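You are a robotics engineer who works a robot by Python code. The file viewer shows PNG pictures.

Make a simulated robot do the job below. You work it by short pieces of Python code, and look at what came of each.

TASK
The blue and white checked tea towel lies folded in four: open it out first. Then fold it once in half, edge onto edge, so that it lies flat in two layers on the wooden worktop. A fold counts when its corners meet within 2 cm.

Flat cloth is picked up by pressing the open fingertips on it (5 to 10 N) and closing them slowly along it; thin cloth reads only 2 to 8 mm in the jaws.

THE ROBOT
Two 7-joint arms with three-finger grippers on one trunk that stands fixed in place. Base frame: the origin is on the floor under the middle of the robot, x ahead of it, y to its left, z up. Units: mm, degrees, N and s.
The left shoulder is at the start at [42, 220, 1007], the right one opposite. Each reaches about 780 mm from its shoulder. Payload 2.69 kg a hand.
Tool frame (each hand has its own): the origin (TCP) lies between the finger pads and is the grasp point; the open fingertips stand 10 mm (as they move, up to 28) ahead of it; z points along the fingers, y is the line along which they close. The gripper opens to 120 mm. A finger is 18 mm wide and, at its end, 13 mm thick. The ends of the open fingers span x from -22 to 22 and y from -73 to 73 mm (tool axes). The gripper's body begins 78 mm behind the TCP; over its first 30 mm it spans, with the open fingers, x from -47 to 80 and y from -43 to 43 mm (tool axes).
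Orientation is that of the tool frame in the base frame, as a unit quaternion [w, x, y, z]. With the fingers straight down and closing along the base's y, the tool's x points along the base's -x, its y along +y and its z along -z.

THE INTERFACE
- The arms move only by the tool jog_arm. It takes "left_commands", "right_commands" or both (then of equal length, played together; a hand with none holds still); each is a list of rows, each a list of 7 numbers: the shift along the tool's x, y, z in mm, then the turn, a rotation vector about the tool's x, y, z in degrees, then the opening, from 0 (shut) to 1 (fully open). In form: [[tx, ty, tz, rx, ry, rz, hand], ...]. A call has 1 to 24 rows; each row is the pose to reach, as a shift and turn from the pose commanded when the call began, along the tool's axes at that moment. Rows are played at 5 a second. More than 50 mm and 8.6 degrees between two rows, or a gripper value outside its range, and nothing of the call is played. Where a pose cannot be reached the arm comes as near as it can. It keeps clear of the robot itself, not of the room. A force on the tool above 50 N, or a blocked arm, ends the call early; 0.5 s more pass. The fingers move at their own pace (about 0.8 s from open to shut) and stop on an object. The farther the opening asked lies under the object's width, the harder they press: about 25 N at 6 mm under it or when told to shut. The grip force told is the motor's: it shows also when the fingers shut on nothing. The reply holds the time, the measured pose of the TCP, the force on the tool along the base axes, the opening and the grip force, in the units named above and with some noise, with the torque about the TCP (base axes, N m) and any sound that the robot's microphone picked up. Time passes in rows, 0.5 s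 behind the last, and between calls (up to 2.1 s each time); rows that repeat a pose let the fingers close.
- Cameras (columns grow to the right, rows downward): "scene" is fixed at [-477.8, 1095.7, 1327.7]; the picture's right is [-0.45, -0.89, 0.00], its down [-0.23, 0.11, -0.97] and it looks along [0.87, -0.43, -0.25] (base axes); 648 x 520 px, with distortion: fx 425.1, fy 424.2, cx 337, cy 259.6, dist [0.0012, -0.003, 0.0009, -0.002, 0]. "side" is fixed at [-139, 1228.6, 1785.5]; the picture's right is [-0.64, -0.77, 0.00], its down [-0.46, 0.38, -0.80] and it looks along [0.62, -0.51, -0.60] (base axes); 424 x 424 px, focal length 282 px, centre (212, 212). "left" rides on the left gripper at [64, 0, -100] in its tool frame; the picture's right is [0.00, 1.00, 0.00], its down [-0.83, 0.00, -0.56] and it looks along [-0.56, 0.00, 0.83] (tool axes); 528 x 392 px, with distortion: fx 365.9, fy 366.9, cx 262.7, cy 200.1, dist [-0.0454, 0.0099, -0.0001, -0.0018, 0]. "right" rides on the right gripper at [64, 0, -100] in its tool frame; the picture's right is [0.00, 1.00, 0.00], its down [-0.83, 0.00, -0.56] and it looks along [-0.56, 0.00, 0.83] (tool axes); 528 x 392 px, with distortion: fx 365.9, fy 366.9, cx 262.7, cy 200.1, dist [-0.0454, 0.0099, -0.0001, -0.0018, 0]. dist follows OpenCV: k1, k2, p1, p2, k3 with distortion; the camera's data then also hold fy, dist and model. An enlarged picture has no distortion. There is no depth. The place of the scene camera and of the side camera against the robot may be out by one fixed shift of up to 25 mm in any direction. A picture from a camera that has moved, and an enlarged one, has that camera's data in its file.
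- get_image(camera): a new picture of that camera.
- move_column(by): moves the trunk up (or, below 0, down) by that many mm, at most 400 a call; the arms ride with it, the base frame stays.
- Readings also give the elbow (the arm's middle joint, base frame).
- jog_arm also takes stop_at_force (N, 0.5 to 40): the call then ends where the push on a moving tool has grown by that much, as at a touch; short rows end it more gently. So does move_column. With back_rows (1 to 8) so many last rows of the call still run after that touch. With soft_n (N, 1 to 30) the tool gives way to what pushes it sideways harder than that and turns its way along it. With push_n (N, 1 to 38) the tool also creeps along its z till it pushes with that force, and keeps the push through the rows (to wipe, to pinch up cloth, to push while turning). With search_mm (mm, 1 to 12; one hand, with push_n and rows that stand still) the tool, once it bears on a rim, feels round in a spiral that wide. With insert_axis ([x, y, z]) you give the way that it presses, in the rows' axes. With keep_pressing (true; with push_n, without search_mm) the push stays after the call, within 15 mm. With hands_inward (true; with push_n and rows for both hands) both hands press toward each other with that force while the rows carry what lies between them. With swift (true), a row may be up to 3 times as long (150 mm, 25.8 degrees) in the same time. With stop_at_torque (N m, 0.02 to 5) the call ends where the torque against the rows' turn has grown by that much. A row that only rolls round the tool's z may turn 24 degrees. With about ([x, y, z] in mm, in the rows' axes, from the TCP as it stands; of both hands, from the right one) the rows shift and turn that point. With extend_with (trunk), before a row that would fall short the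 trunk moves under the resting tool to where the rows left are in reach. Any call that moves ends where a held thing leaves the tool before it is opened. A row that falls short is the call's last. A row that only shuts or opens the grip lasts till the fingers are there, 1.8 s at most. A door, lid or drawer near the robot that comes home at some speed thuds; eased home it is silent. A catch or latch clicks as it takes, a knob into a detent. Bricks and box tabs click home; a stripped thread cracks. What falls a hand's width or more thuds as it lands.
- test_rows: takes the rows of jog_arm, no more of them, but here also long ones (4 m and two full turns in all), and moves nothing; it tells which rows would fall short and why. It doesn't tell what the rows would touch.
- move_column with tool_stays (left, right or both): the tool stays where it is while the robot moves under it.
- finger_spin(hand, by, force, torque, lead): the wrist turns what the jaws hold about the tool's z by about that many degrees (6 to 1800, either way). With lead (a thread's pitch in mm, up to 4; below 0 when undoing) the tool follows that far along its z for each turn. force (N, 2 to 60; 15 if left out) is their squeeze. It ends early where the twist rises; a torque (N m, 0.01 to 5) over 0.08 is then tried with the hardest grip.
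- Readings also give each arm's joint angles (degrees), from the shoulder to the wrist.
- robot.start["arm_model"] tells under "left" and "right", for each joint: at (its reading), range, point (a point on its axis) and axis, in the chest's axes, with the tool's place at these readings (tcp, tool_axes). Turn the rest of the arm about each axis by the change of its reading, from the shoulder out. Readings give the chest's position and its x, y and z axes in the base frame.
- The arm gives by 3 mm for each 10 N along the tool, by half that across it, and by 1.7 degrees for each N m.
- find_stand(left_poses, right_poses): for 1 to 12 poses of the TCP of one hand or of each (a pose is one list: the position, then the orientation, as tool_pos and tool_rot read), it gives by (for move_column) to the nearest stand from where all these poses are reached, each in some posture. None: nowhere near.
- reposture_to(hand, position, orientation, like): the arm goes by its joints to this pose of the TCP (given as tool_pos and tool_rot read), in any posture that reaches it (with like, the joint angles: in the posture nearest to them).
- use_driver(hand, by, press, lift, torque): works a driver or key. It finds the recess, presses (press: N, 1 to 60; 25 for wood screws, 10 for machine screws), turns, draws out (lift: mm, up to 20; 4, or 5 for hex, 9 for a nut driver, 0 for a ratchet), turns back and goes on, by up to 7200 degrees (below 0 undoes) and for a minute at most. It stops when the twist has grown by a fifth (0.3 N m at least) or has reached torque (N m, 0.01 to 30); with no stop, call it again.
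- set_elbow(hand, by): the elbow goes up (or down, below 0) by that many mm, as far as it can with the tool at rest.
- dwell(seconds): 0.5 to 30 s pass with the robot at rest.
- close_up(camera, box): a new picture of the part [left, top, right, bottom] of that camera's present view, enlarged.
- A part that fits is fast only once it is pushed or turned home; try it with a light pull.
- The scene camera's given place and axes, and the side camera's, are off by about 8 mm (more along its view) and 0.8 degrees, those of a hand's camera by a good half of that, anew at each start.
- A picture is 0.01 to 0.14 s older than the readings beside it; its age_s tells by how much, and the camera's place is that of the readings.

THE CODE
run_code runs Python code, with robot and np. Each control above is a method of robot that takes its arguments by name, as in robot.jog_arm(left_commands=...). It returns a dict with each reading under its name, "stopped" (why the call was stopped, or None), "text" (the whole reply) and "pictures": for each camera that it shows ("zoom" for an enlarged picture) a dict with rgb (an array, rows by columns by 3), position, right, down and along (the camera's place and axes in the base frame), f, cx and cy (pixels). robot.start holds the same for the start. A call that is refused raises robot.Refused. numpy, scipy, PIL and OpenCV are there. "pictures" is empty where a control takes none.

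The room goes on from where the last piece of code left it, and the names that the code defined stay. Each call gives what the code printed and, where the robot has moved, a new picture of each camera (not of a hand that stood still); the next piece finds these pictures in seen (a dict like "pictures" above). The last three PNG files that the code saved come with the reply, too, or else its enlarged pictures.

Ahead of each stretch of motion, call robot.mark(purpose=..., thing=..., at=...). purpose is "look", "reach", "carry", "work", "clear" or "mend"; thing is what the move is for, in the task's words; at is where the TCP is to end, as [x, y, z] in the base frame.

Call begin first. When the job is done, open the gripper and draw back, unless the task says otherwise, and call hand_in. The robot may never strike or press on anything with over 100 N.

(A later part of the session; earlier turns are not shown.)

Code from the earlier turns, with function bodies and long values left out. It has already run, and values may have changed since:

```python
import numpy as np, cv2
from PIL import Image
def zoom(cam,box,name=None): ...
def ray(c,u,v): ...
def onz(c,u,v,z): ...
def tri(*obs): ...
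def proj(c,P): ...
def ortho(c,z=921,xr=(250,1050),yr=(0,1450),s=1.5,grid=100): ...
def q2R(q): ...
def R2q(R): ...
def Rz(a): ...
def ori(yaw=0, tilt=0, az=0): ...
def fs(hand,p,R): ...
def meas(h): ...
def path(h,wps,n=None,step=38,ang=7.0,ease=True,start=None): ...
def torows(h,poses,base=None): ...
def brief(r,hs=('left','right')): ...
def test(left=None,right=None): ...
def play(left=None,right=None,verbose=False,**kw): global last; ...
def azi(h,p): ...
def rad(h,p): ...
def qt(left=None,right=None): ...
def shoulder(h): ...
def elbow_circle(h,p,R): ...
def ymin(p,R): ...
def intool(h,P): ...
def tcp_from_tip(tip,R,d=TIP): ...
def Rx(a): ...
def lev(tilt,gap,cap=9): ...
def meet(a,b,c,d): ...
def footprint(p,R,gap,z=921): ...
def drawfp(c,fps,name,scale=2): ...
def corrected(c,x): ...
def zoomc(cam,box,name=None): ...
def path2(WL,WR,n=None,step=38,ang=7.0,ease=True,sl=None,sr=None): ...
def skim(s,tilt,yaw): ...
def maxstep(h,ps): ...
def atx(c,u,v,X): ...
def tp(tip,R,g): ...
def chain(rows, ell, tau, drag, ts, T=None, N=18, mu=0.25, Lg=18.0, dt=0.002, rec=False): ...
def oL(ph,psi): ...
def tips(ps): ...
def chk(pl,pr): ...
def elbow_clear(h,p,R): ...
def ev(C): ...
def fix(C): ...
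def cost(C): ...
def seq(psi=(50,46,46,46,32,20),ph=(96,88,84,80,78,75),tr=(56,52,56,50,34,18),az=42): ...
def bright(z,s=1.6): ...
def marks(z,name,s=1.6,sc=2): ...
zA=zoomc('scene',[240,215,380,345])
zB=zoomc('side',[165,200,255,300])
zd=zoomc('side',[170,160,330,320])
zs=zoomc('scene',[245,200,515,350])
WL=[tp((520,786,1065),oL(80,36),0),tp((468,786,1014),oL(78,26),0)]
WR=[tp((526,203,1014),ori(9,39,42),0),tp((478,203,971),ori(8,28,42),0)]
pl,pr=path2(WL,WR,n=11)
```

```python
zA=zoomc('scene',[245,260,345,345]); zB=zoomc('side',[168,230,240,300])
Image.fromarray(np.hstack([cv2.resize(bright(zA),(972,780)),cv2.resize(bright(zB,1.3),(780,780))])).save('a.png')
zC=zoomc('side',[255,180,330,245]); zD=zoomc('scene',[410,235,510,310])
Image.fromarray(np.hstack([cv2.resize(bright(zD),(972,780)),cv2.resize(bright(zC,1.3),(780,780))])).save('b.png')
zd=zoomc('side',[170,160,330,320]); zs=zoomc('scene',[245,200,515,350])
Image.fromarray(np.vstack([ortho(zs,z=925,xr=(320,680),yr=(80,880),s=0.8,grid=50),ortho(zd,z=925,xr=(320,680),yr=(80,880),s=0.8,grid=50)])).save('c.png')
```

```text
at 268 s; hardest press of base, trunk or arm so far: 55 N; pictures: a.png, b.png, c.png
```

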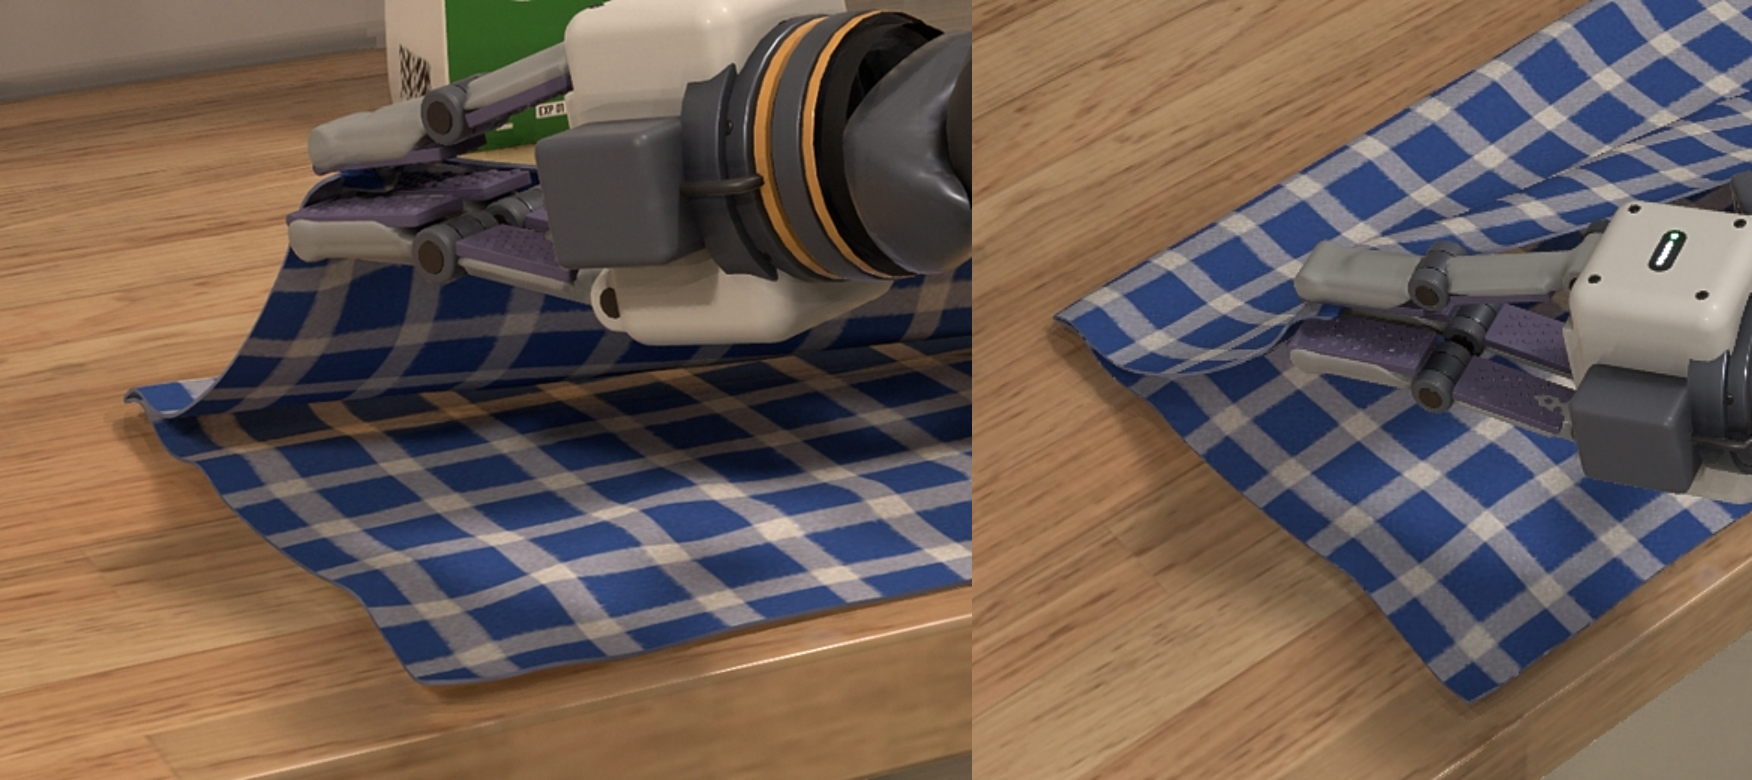

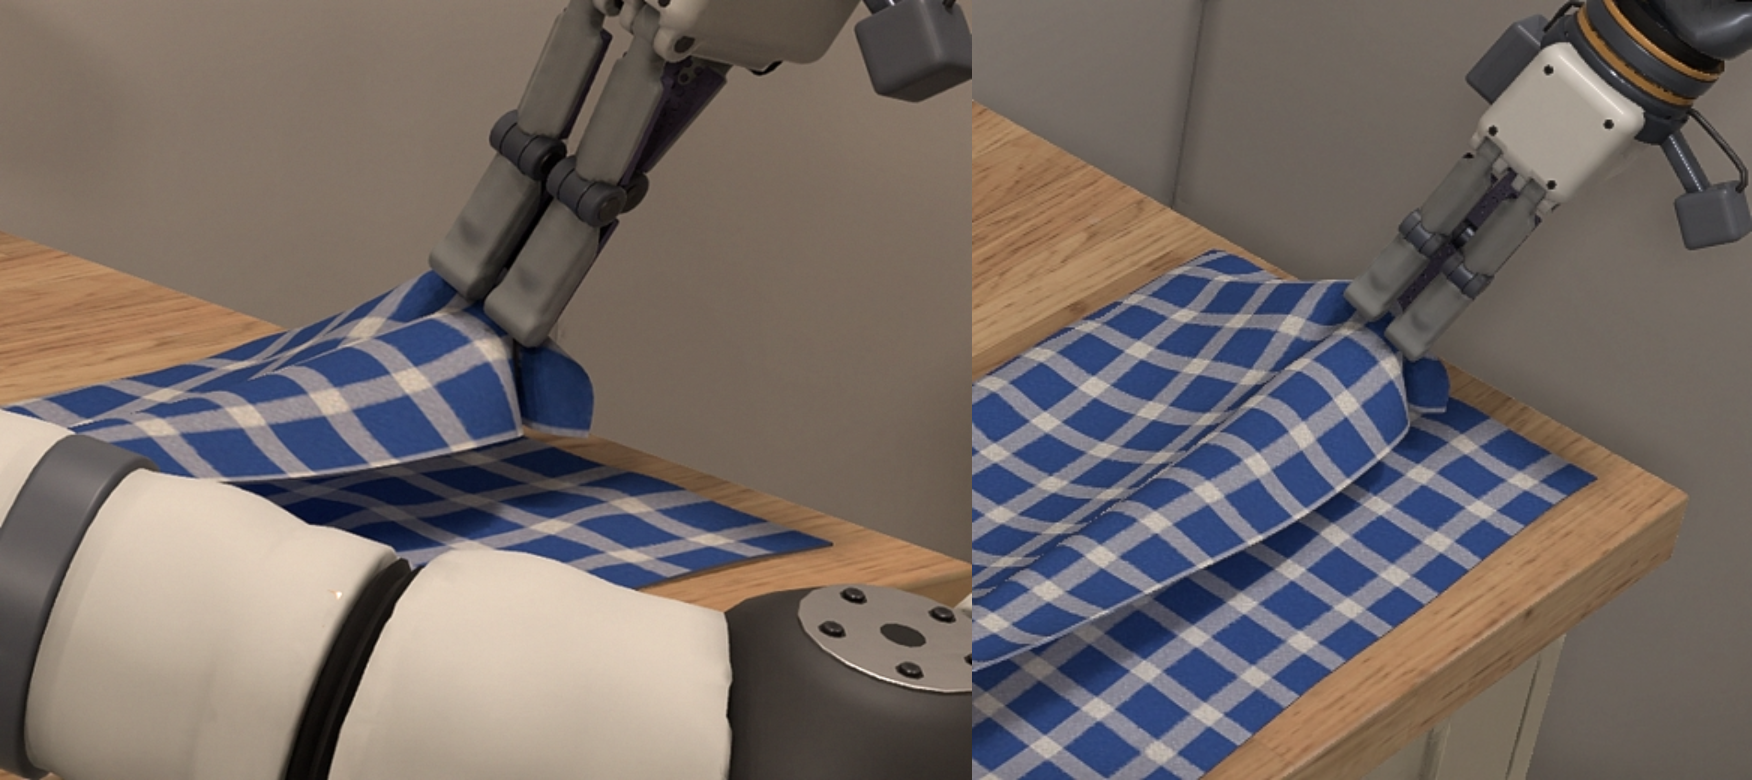

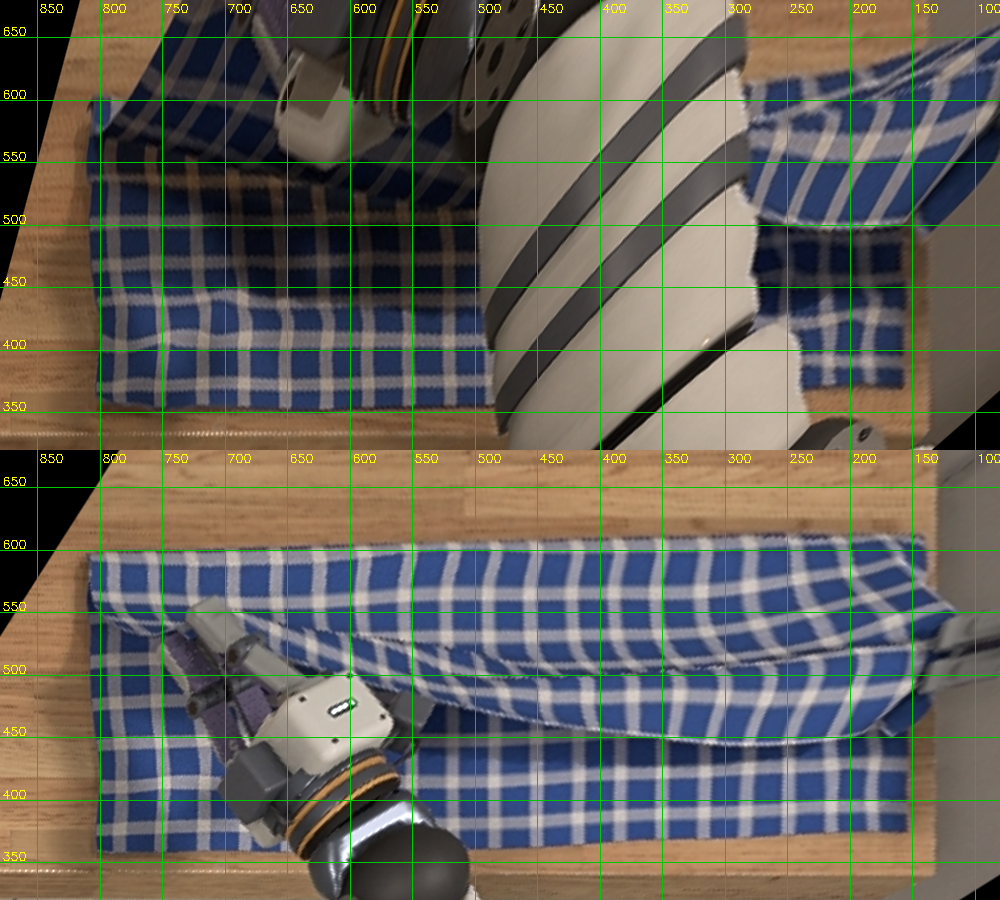

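```python
print('fold tip',tri((zA,126/1.5,398/1.5),(zB,(1057-972)*424/780,318*424/780)))
print('LB',tri((zA,420/1.5,683/1.5),(zB,(1469-972)*424/780,700*424/780)))
print('RB',tri((zD,832/1.5,545/1.5),(zC,(1596-972)*424/780,480*424/780)))
print('flap corner',tri((zD,590/1.5,436/1.5),(zC,(1446-972)*424/780,412*424/780)),'flap root',tri((zD,523/1.5,436/1.5),(zC,(1410-972)*424/780,428*424/780)))
WL=[tp((520,787,1066),oL(80,36),0),tp((546,788,1121),oL(82,42),0),tp((514,788,1104),oL(81,37),0)]
WR=[tp((533,202,1017),ori(9,39,42),0),tp((561,202,1070),ori(10,47,42),0),tp((532,202,1058),ori(10,43,42),0)]
pl,pr=path2(WL,WR,n=14); chk(pl,pr)
```

```text
fold tip (array([595.3, 809.6, 924.6]), [0.4, 0.4])
LB (array([358.3, 803.7, 927.2]), [1.2, 1.2])
RB (array([374.5, 152.7, 922.1]), [0.2, 0.2])
flap corner (array([433.4, 194.8, 947.7]), [0.1, 0.1]) flap root (array([433.8, 222.2, 951.6]), [0.2, 0.2])
n 14 every row is in reach | ymin -133 | span 585.0 588.0 | steps (np.float64(18.6), np.float64(1.9)) (np.float64(17.4), np.float64(2.1))
at 268 s; hardest press of base, trunk or arm so far: 55 N; pictures: scene, side
```

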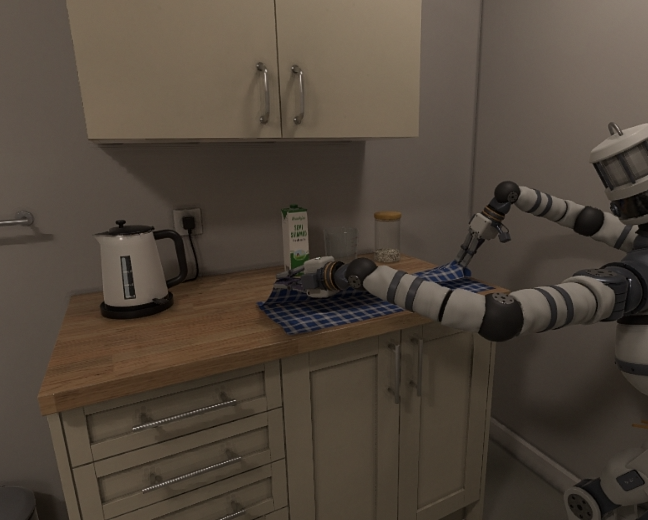

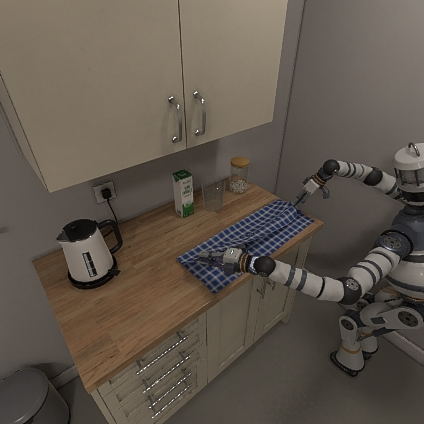

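```python
z1=zoomc('scene',[250,292,290,324]); z2=zoomc('side',[172,245,202,275])
Image.fromarray(np.hstack([cv2.resize(bright(z1),(972,780)),cv2.resize(bright(z2,1.3),(780,780))])).save('a.png')
z3=zoom('right',[100,100,300,260],'b.png'); z4=zoom('left',[330,0,528,150],'c.png')
```

```text
at 268 s; hardest press of base, trunk or arm so far: 55 N; pictures: a.png, b.png, c.png
```

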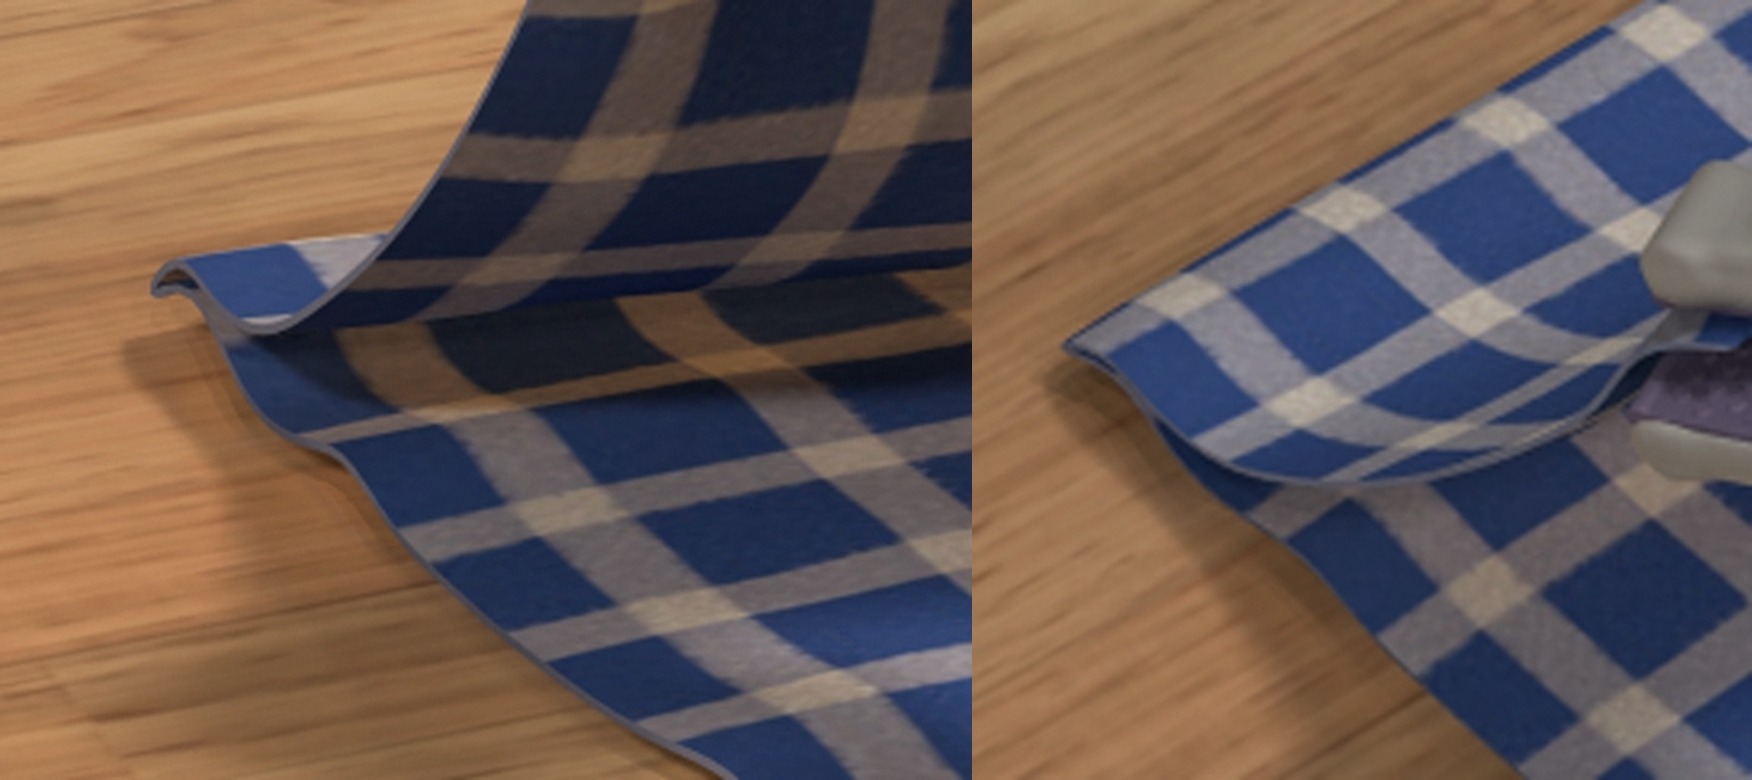

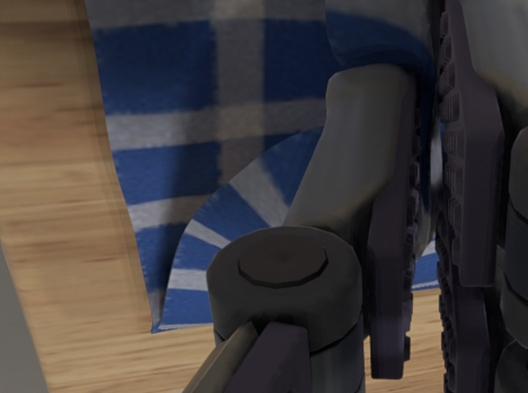

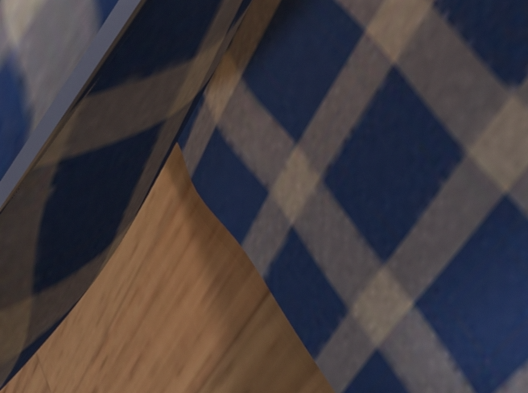

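```python
WL=[tp((520,786,1069),oL(80,36),0),tp((548,786,1112),oL(82,42),0),tp((558,786,1135),oL(83,45),0)]
WR=[tp((528,203,1018),ori(9,39,42),0),tp((558,203,1057),ori(10,47,42),0),tp((569,203,1080),ori(10,50,42),0)]
pl,pr=path2(WL,WR,n=10)
if chk(pl,pr):
    robot.mark(purpose='mend',thing='tea towel: open the off-centre crease to fold at the middle',at=[float(v) for v in pl[-1][0]])
    r=play(pl,pr)
```

```text
n 10 every row is in reach | ymin -134 | span 585.0 586.0 | steps (np.float64(18.8), np.float64(2.5)) (np.float64(17.1), np.float64(2.9))
t 270.4 stopped: None
  left [538.5, 768.0, 1140.0] [-0.611, 0.694, -0.287, 0.25] F [-0.4, 0.0, -0.4] gap 6.7 grip 20.7 
    J [129.4, 64.2, 111.8, 39.8, -141.1, -38.6, 112.7] elb [185.8, 470.2, 1050.2]
  right [553.1, 187.8, 1096.3] [0.337, -0.078, 0.903, 0.254] F [1.0, 0.0, -0.9] gap 2.2 grip 24.6 
    J [136.7, -13.2, 109.3, 44.5, -100.0, -68.5, 52.9] elb [293.9, -125.6, 1120.2]
at 270 s; hardest press of base, trunk or arm so far: 55 N; pictures: scene, right, left, side
```

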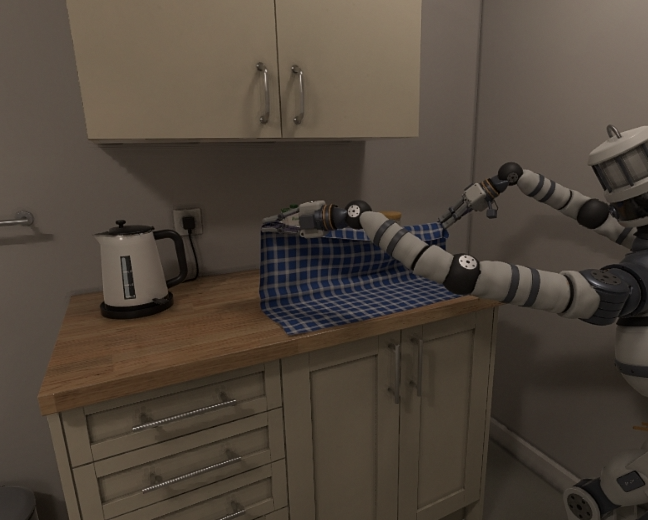

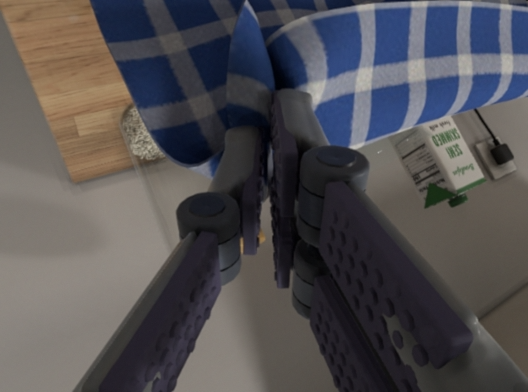

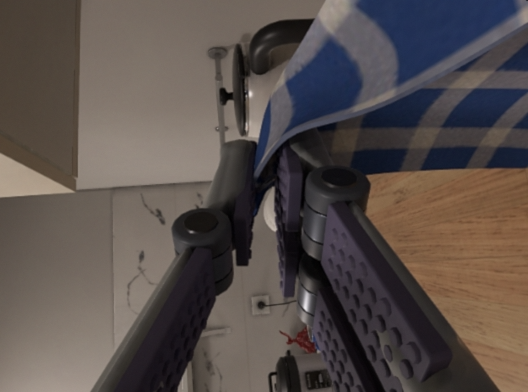

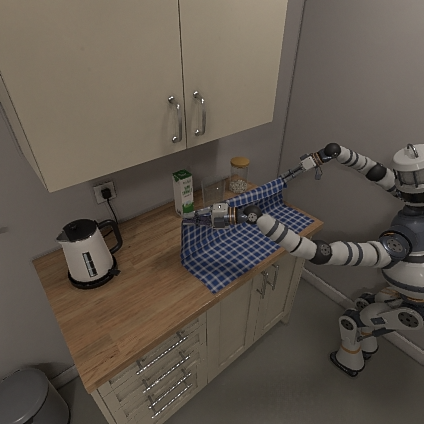

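```python
zA=zoomc('scene',[245,225,425,345]); zB=zoomc('side',[168,205,263,300])
pA=marks(zA,'a.png'); pB=marks(zB,'b.png',1.3)
zC=zoomc('side',[255,165,335,245]); pC=marks(zC,'c.png',1.3)
```

```text
at 271 s; hardest press of base, trunk or arm so far: 55 N; pictures: a.png, b.png, c.png
```

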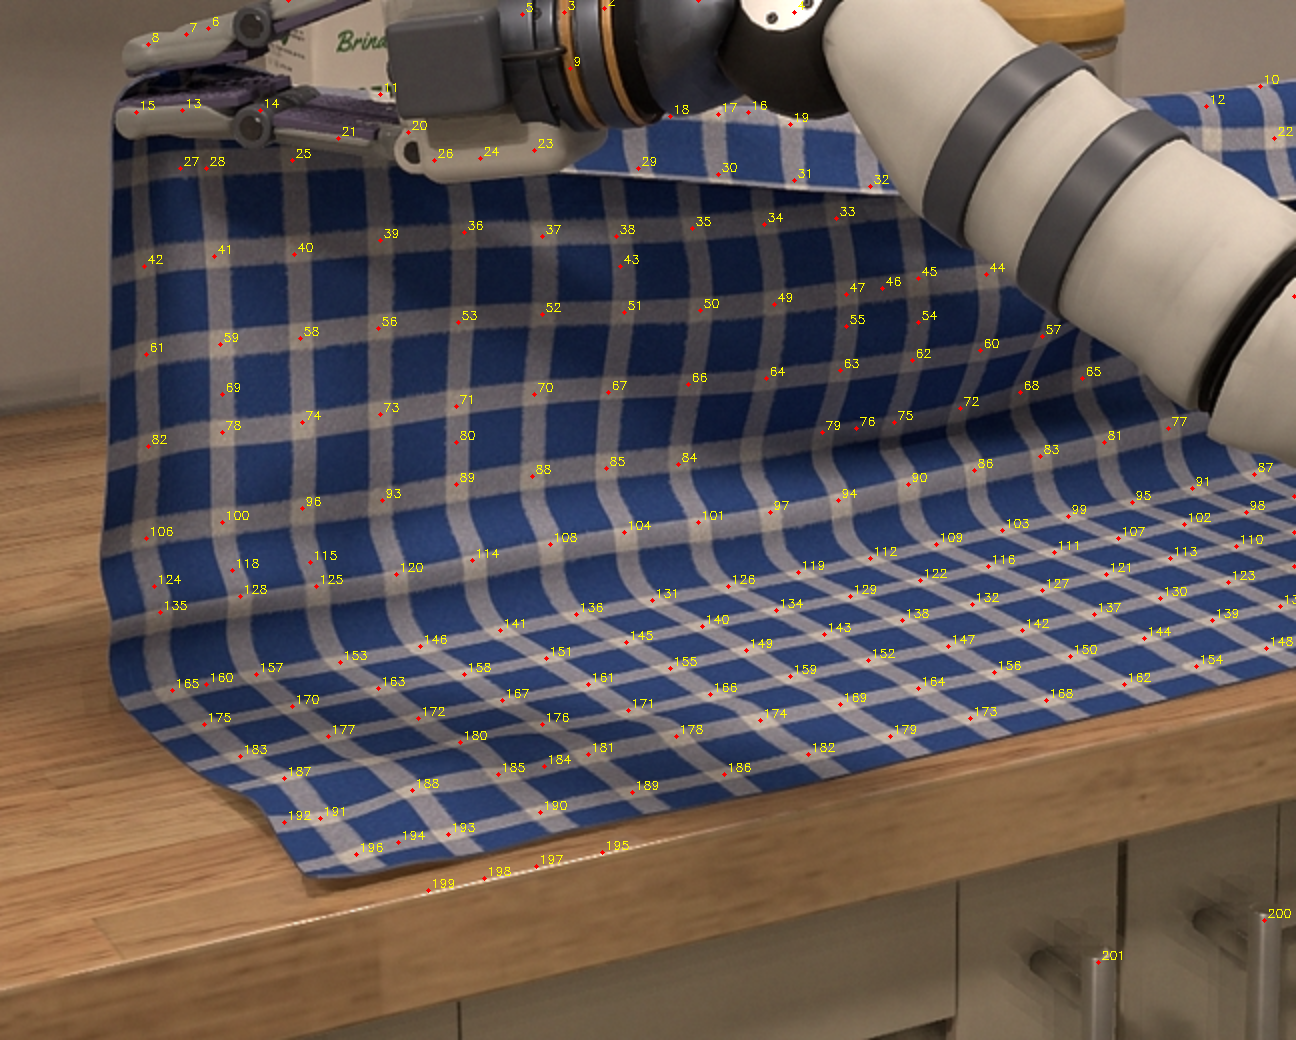

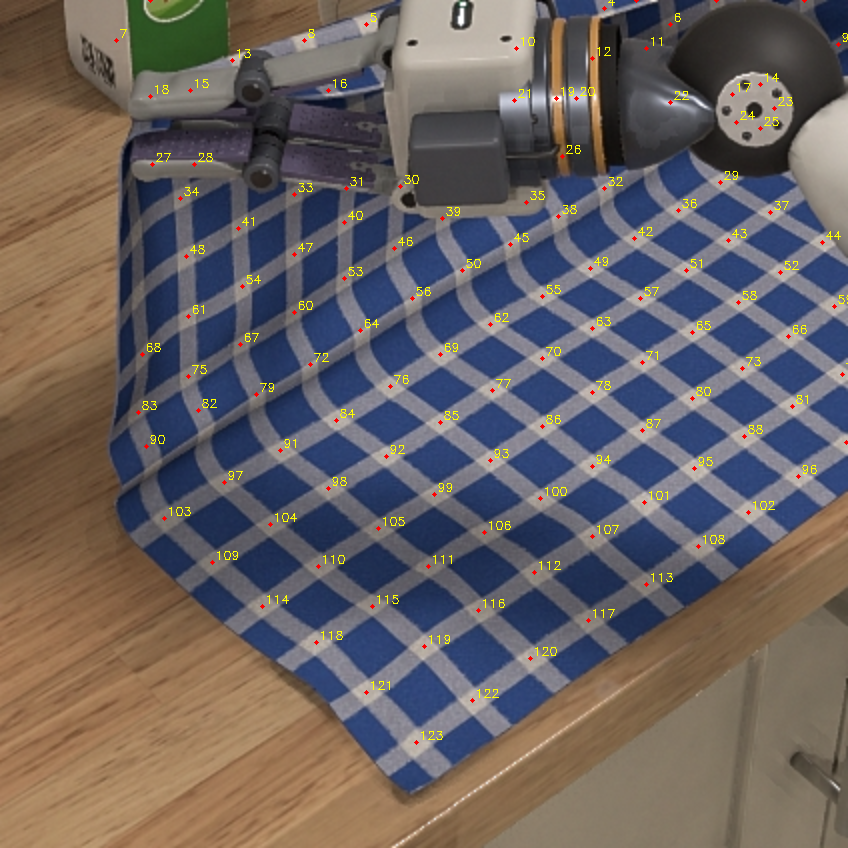

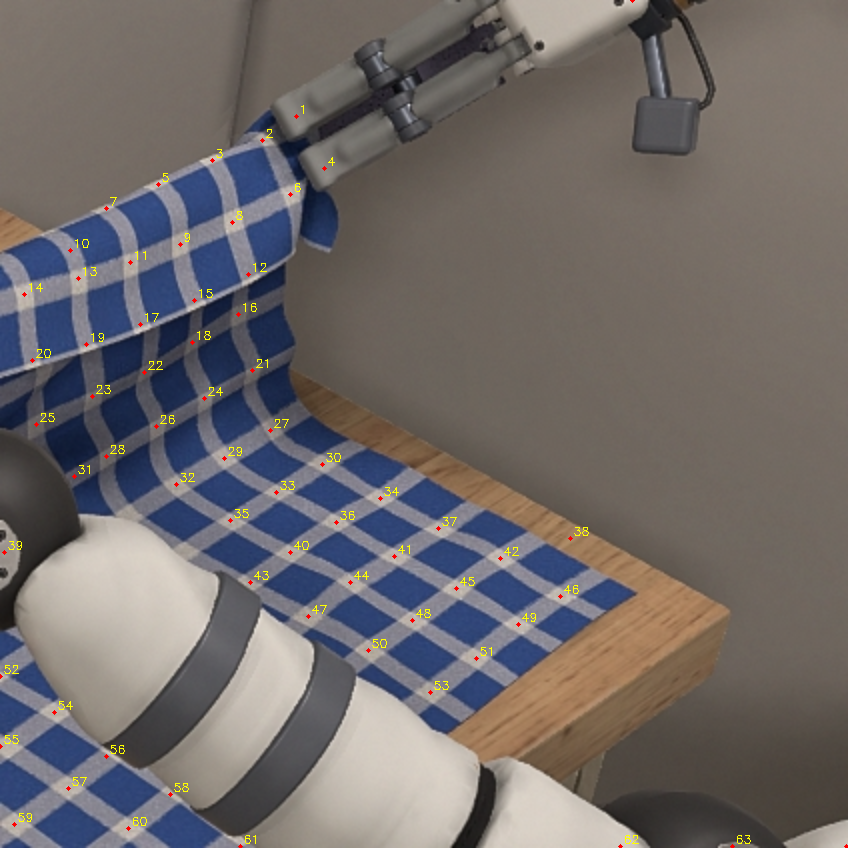

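```python
SA={5:[165,157,153,146,141,136,131,126,119,112],6:[135,128,125,120,114,108,104,101,97,94],7:[106,100,96,93,89,88,85],8:[82,78,74,73,71]}
SB={5:[103,97,91,84,76,69,62,55,49,42],6:[None,None,79,72,64,56,50,45,38,32],7:[83,75,67,60,53,46,39],8:[68,61,54,47,40]}
for j in range(10):
    print(j,[ (k,tri((zA,*pA[SA[k][j]]),(zB,*pB[SB[k][j]]))[0].round().tolist()) for k in (5,6,7,8) if j<len(SB[k]) and SB[k][j] is not None])
# middle columns from the scene camera alone (y known from the flat rows)
for col in ([162,150,137,121,111,99,83,68,57],[168,156,142,127,116,103,86,72,60]):
    pass
for col in ([119,97,None,64],[112,94,79,63],[109,90,75,62],[103,86,72,60],[99,83,68,57]):
    y=onz(zA,*pA[col[0]],922)[1]; out=[]
    for i in col:
        if i is None: continue
        o,d=ray(zA,*pA[i]); out.append((o+d*(y-o[1])/d[1]).round().tolist())
    print(out)
for col in ([46,42,37,34,30,27,21,16],[49,45,41,36,33,29,24,18],[51,48,44,40,35,32,26,22]):
    y=onz(zC,*pC[col[4]],922)[1]; out=[]
    for i in col:
        o,d=ray(zC,*pC[i]); out.append((o+d*(y-o[1])/d[1]).round()[[0,2]].tolist())
    print(round(y),out)
```

```text
0 [(5, [550.0, 788.0, 920.0]), (7, [566.0, 788.0, 975.0]), (8, [563.0, 786.0, 1011.0])]
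1 [(5, [550.0, 755.0, 921.0]), (7, [570.0, 758.0, 975.0]), (8, [571.0, 755.0, 1009.0])]
2 [(5, [551.0, 721.0, 919.0]), (6, [566.0, 723.0, 945.0]), (7, [573.0, 726.0, 974.0]), (8, [573.0, 723.0, 1008.0])]
3 [(5, [549.0, 689.0, 920.0]), (6, [567.0, 690.0, 944.0]), (7, [577.0, 691.0, 971.0]), (8, [578.0, 690.0, 1005.0])]
4 [(5, [550.0, 655.0, 920.0]), (6, [571.0, 657.0, 943.0]), (7, [580.0, 659.0, 972.0]), (8, [584.0, 656.0, 1002.0])]
5 [(5, [552.0, 622.0, 920.0]), (6, [572.0, 623.0, 943.0]), (7, [585.0, 624.0, 968.0])]
6 [(5, [553.0, 588.0, 920.0]), (6, [573.0, 590.0, 943.0]), (7, [590.0, 589.0, 965.0])]
7 [(5, [551.0, 555.0, 920.0]), (6, [574.0, 557.0, 941.0])]
8 [(5, [551.0, 523.0, 921.0]), (6, [576.0, 522.0, 939.0])]
9 [(5, [554.0, 488.0, 920.0]), (6, [578.0, 489.0, 939.0])]
[[549.0, 525.0, 922.0], [572.0, 525.0, 941.0], [574.0, 525.0, 997.0]]
[[549.0, 490.0, 922.0], [575.0, 490.0, 940.0], [588.0, 490.0, 966.0], [573.0, 490.0, 996.0]]
[[551.0, 458.0, 922.0], [574.0, 458.0, 942.0], [585.0, 458.0, 966.0], [571.0, 458.0, 996.0]]
[[553.0, 424.0, 922.0], [575.0, 424.0, 942.0], [587.0, 424.0, 967.0], [571.0, 424.0, 996.0]]
[[555.0, 389.0, 922.0], [577.0, 389.0, 943.0], [593.0, 389.0, 968.0], [577.0, 389.0, 996.0]]
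182 [[395.0, 924.0], [429.0, 926.0], [463.0, 923.0], [496.0, 921.0], [531.0, 922.0], [564.0, 924.0], [580.0, 952.0], [593.0, 977.0]]
217 [[393.0, 927.0], [427.0, 927.0], [462.0, 924.0], [495.0, 925.0], [531.0, 922.0], [563.0, 924.0], [580.0, 950.0], [592.0, 977.0]]
251 [[391.0, 926.0], [426.0, 926.0], [460.0, 927.0], [495.0, 924.0], [530.0, 922.0], [564.0, 924.0], [580.0, 949.0], [591.0, 974.0]]
at 271 s; hardest press of base, trunk or arm so far: 55 N; pictures: none, as the robot has not moved
```

```python
def strip(paths,Lg,th0,model,nl=22,d=19.,x0=361.,mu=0.3,dt=0.002,seg=0.6,X0=None,ty=1.0,rec=False):
    # paths (P,K,2) strand-top x,h ; nl links; th0 (P,nl-1) rest angles (+ = the fold's sense); model (P,) 0 = sin softening, 1 = plastic
    P,K,_=paths.shape; N=nl+1; g=9810.; th0=th0.copy()
    if X0 is None:
        X=np.zeros((P,N,2)); s=np.arange(N)*d
        for p in range(P):
            hx,hz=paths[p,0]; L=s[-1]
            a=np.linspace(0,L,800); i=np.argmin(np.abs(a+np.hypot(hx-x0-a,hz)-L)); a=a[i]
            f=np.clip((s-a)/(L-a),0,1); X[p,:,0]=np.where(s<a,x0+s,x0+a+(hx-x0-a)*f); X[p,:,1]=hz*f
    else: X=X0.copy()
    V=np.zeros_like(X); wi=np.ones(N); wi[-1]=0; k=(g*Lg**3/d**2)[:,None]; out=[]; ns=int(seg/dt)
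    for kk in range(K):
        A0=paths[:,max(kk-1,0)]; A1=paths[:,kk]
        for s_ in range(ns):
            h=A0+(A1-A0)*min((s_+1)/(0.8*ns),1)
            E=np.diff(X,axis=1); ang=np.unwrap(np.arctan2(E[...,1],E[...,0]),axis=1); th=np.diff(ang,axis=1); th=np.where(th<-2.2,th+2*np.pi,th); e=th-th0
            pl_=model[:,None]==1
            ec=np.clip(e,-ty,ty); th0=np.where(pl_,th-ec,th0)
            tau=k*np.where(pl_,ec,np.sin(e))+k*3*np.maximum(th-3.0,0)
            T=np.zeros((P,nl)); T[:,:-1]+=tau; T[:,1:]-=tau
            n_=np.stack([-E[...,1],E[...,0]],-1)/d**2; F=T[...,None]*n_
            A=np.zeros_like(X); A[:,1:]+=F; A[:,:-1]-=F; A[...,1]-=g; A-=12*V
            Y=X+(V+A*dt)*dt; Y[:,-1]=h
            for it in range(10):
                for o in (0,1):
                    a=Y[:,o:-1:2]; b=Y[:,o+1::2]; dd=b-a; l=np.linalg.norm(dd,axis=2,keepdims=True); c=dd*(1-d/l)
                    wa=wi[o:-1:2][None,:,None]; wb=wi[o+1::2][None,:,None]
                    a+=c*wa/(wa+wb); b-=c*wb/(wa+wb)
            pen=np.maximum(-Y[...,1],0); Y[...,1]+=pen; dx=Y[...,0]-X[...,0]; Y[...,0]-=np.sign(dx)*np.minimum(np.abs(dx),mu*pen)
            V=(Y-X)/dt; X=Y
        out.append((X.copy(),np.degrees(th)))
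    return out
import time
t0=time.time()
# 22 links = 418 mm from hem to hand line; mean over the width (edge 425.5, sag ~10) -> heights lowered by 17
old=np.array([(560,255),(572,259),(584,205),(553,179),(524,154),(497,128),(470,103)],float)-[0,17]
cases=[(Lg,m,c) for Lg in (14,18,22) for m in (0,1) for c in (0,-0.4)]
th0=np.zeros((len(cases),21)); th0[:,11]=[c[2] for c in cases]
o=strip(np.repeat(old[None],len(cases),0),np.array([c[0] for c in cases],float),th0,np.array([c[1] for c in cases]))
np.set_printoptions(linewidth=200,suppress=True)
for i,c in enumerate(cases): print(c,'A',o[2][1][i,8:16].round(),'C',o[-1][1][i,8:16].round(),'x0',o[-1][0][i,0,0].round())
print('hinges',np.arange(9,17)*19,time.time()-t0)
```

```text
(14, 0, 0) A [ 0.  0.  0. 67. 28.  2. -1.  1.] C [  0.   0.   0.   0. 180.  -4. -12. -12.] x0 359.0
(14, 0, -0.4) A [ 0.  0.  0. 66. 27.  3. -2.  2.] C [  0.   0.   0.   0. 180.  -4. -12. -12.] x0 359.0
(14, 1, 0) A [ 0.  0.  0. 66. 29. -1. -0.  2.] C [  0.   0.   0.   0. 180.  -4. -13. -11.] x0 359.0
(14, 1, -0.4) A [ 0.  0.  0. 67. 29. -0. -0.  2.] C [  0.   0.   0.   0. 180.  -4. -13. -11.] x0 359.0
(18, 0, 0) A [ 0.  0.  0. 65. 25.  4.  0.  1.] C [  0.   0.   0.   0. 180.  -4. -12. -11.] x0 359.0
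(18, 0, -0.4) A [ 0.  0.  3. 58. 30.  6.  0.  0.] C [  0.   0.   0.   0. 180.  -4. -12. -11.] x0 359.0
(18, 1, 0) A [ 0.  0.  1. 62. 27.  6. -0. -0.] C [  0.   0.   0.   0. 177.  -1. -11. -11.] x0 360.0
(18, 1, -0.4) A [ 0.  0.  2. 60. 28.  7.  0. -1.] C [  0.   0.   0.   0. 177.  -1. -11. -11.] x0 360.0
(22, 0, 0) A [ 0.  0.  7. 48. 31. 11.  2. -1.] C [  0.   0.   0.   0. 180.  -5. -11. -11.] x0 359.0
(22, 0, -0.4) A [ 0.  0. 14. 32. 38. 14.  3. -1.] C [  0.   0.   0.   0. 180.  -5. -11. -11.] x0 359.0
(22, 1, 0) A [ 0.  0.  9. 45. 32. 12.  2. -1.] C [  0.   0.   0.   0. 173.   2. -10. -11.] x0 360.0
(22, 1, -0.4) A [ 0.  0. 16. 27. 39. 15.  3. -1.] C [  0.   0.   0.   0. 173.   2. -10. -11.] x0 360.0
hinges [171 190 209 228 247 266 285 304] 2.90921688079834
at 271 s; hardest press of base, trunk or arm so far: 55 N; pictures: none, as the robot has not moved
```

```python
def mkpath(dx,dh):
    return np.array([(560,240),(564,224),(535+dx*.5,199+dh*.5),(506+dx,173+dh),(480+dx,148+dh),(453+dx*.7,122+dh*.7)],float)
var=[(0,-20),(0,-10),(0,0),(0,8),(0,16),(0,24),(-15,-10),(-15,0),(-15,8),(15,8),(15,20),(15,30)]
scen=[(Lg,m,c,sag) for Lg in (18,24) for m in (0,1) for c in ((0,0),(-0.4,0.4),(-0.7,0.7)) for sag in (7,15,23)]
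PA=[];LG=[];TH=[];MM=[]
for v in var:
    for Lg,m,c,sag in scen:
        PA.append(mkpath(*v)-[0,sag]); LG.append(Lg); t=np.zeros(21); t[11],t[12]=c; TH.append(t); MM.append(m)
t0=time.time()
o=strip(np.array(PA),np.array(LG,float),np.array(TH),np.array(MM))
lock=((o[-1][1].argmax(1)+1)*19).reshape(len(var),-1); x0=o[-1][0][:,0,0].reshape(len(var),-1)
for v,l,x in zip(var,lock,x0): print(v,' '.join(''.join({190:'<',209:'-',228:'o',247:'+',266:'>'}.get(q,'?') for q in l[i:i+3]) for i in range(0,len(l),3)),'hem',x.min().round(),x.mean().round())
X=o[1][0]
for i,sc in enumerate(scen):
    if sc[1]==0: print(sc,[ (np.interp(m,np.arange(23)*19,X[i,:,0]).round(),np.interp(m,np.arange(23)*19,X[i,:,1]).round()) for m in (189,223,257,291)].__repr__().replace('np.float64',''))
print(time.time()-t0)
```

```text
(0, -20) oo+ oo+ oo+ ooo ooo ooo oo+ oo+ oo+ ooo oo+ oo+ hem 342.0 357.0
(0, -10) ooo ooo ooo ooo ooo ooo ooo ooo ooo ooo ooo oo+ hem 360.0 361.0
(0, 0) ooo ooo ooo ooo ooo ooo ooo ooo ooo ooo ooo oo- hem 359.0 361.0
(0, 8) ooo ooo ooo -oo -oo -oo ooo ooo ooo ooo ooo oo- hem 356.0 360.0
(0, 16) -oo -oo -oo -o- --- --- ooo ooo ooo oo- oo- -o- hem 353.0 360.0
(0, 24) --o --o --o --- --- --- -oo -oo -oo -o- -o- -o- hem 354.0 360.0
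(-15, -10) ooo ooo ooo ooo ooo -oo ooo ooo ooo ooo ooo oo- hem 353.0 359.0
(-15, 0) -oo -oo -oo --o --- --- -oo ooo ooo -o- -o- -o- hem 348.0 359.0
(-15, 8) --o --o --o --- --- --- --o -oo -oo --- --- --- hem 350.0 359.0
(15, 8) ooo ooo ooo ooo ooo ooo ooo ooo ooo ooo ooo oo+ hem 360.0 361.0
(15, 20) ooo ooo ooo ooo ooo -oo ooo ooo ooo ooo ooo oo+ hem 360.0 361.0
(15, 30) -oo -oo -oo -oo -oo -oo ooo ooo ooo oo- oo- ooo hem 357.0 361.0
(18, 0, (0, 0), 7) [((550.0), (0.0)), ((571.0), (22.0)), ((572.0), (56.0)), ((569.0), (90.0))]
(18, 0, (0, 0), 15) [((550.0), (0.0)), ((575.0), (15.0)), ((574.0), (48.0)), ((571.0), (82.0))]
(18, 0, (0, 0), 23) [((550.0), (0.0)), ((581.0), (9.0)), ((582.0), (41.0)), ((576.0), (74.0))]
(18, 0, (-0.4, 0.4), 7) [((550.0), (0.0)), ((570.0), (22.0)), ((572.0), (56.0)), ((569.0), (90.0))]
(18, 0, (-0.4, 0.4), 15) [((550.0), (0.0)), ((573.0), (15.0)), ((575.0), (48.0)), ((571.0), (82.0))]
(18, 0, (-0.4, 0.4), 23) [((550.0), (0.0)), ((580.0), (10.0)), ((585.0), (42.0)), ((577.0), (75.0))]
(18, 0, (-0.7, 0.7), 7) [((550.0), (0.0)), ((569.0), (23.0)), ((573.0), (56.0)), ((569.0), (90.0))]
(18, 0, (-0.7, 0.7), 15) [((550.0), (0.0)), ((572.0), (15.0)), ((575.0), (48.0)), ((571.0), (82.0))]
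(18, 0, (-0.7, 0.7), 23) [((550.0), (0.0)), ((578.0), (11.0)), ((586.0), (42.0)), ((578.0), (75.0))]
(24, 0, (0, 0), 7) [((550.0), (0.0)), ((572.0), (23.0)), ((574.0), (56.0)), ((572.0), (90.0))]
(24, 0, (0, 0), 15) [((550.0), (0.0)), ((577.0), (16.0)), ((580.0), (49.0)), ((576.0), (82.0))]
(24, 0, (0, 0), 23) [((550.0), (0.0)), ((580.0), (9.0)), ((585.0), (41.0)), ((579.0), (75.0))]
(24, 0, (-0.4, 0.4), 7) [((550.0), (0.0)), ((571.0), (23.0)), ((576.0), (56.0)), ((572.0), (90.0))]
(24, 0, (-0.4, 0.4), 15) [((550.0), (0.0)), ((576.0), (17.0)), ((583.0), (49.0)), ((577.0), (83.0))]
(24, 0, (-0.4, 0.4), 23) [((550.0), (0.0)), ((579.0), (11.0)), ((588.0), (42.0)), ((580.0), (75.0))]
(24, 0, (-0.7, 0.7), 7) [((550.0), (0.0)), ((569.0), (25.0)), ((577.0), (56.0)), ((572.0), (90.0))]
(24, 0, (-0.7, 0.7), 15) [((550.0), (0.0)), ((575.0), (19.0)), ((584.0), (49.0)), ((577.0), (83.0))]
(24, 0, (-0.7, 0.7), 23) [((550.0), (0.0)), ((578.0), (13.0)), ((589.0), (42.0)), ((581.0), (75.0))]
29.910407304763794
at 271 s; hardest press of base, trunk or arm so far: 55 N; pictures: none, as the robot has not moved
```

```python
WL=[tp((501,786,1081),oL(80,35),0),tp((463,786,1044),oL(78,27),0)]
WR=[tp((507,203,1030),ori(9,39,42),0),tp((471,203,998),ori(8,30,42),0)]
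pl,pr=path2(WL,WR,n=10)
if chk(pl,pr):
    robot.mark(purpose='work',thing='tea towel: fold the held edge back at the middle line',at=[float(v) for v in pl[-1][0]])
    r=play(pl,pr)
```

```text
n 10 every row is in reach | ymin -139 | span 585.0 586.0 | steps (np.float64(16.3), np.float64(2.5)) (np.float64(15.8), np.float64(2.7))
t 273.4 stopped: None
  left [439.0, 774.6, 1051.8] [-0.538, 0.665, -0.402, 0.327] F [1.4, -0.2, -0.3] gap 6.7 grip 20.5 
    J [118.8, 94.2, 106.3, 63.5, -91.3, -32.1, 81.0] elb [50.2, 513.7, 1009.9]
  right [461.1, 193.3, 1020.3] [0.202, -0.067, 0.964, 0.162] F [-0.7, 0.2, 0.0] gap 2.2 grip 25.7 
    J [134.7, -15.1, 106.9, 56.0, -93.9, -85.0, 66.3] elb [295.9, -119.9, 1113.4]
at 273 s; hardest press of base, trunk or arm so far: 55 N; pictures: scene, right, left, side
```

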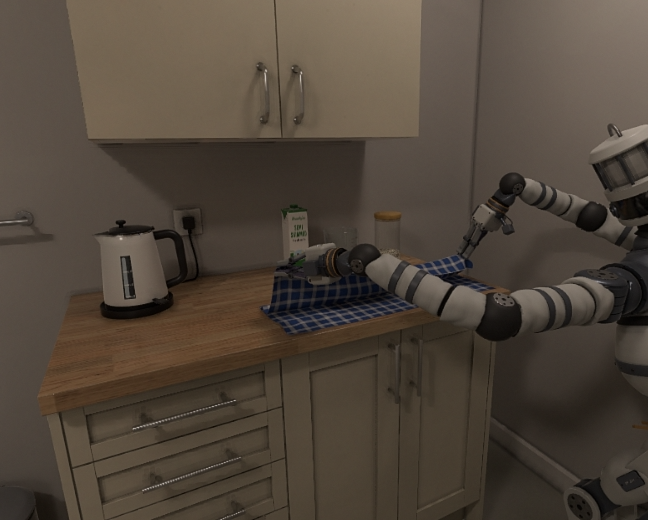

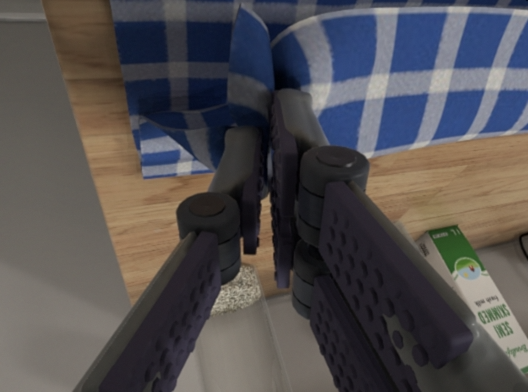

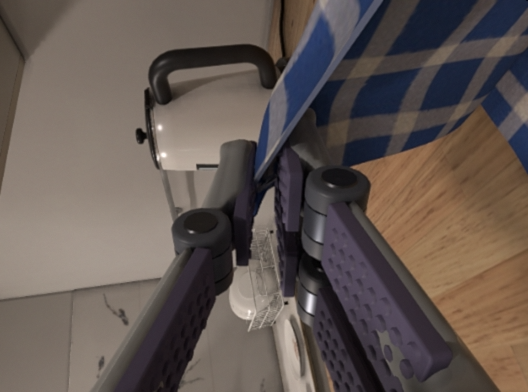

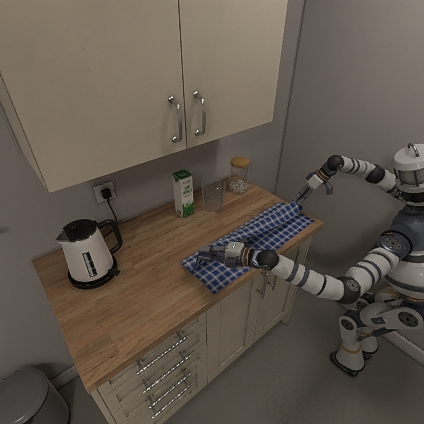

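```python
z1=zoomc('scene',[245,265,325,340]); z2=zoomc('side',[170,232,235,297])
Image.fromarray(np.hstack([cv2.resize(bright(z1),(972,780)),cv2.resize(bright(z2,1.3),(780,780))])).save('a.png')
zC=zoomc('side',[255,180,330,245]); zD=zoomc('scene',[410,235,510,310])
Image.fromarray(np.hstack([cv2.resize(bright(zD),(972,780)),cv2.resize(bright(zC,1.3),(780,780))])).save('b.png')
zd=zoomc('side',[170,160,330,320])
Image.fromarray(ortho(zd,z=923,xr=(320,680),yr=(80,880),s=0.6,grid=50)).save('c.png')
```

```text
at 274 s; hardest press of base, trunk or arm so far: 55 N; pictures: a.png, b.png, c.png
```

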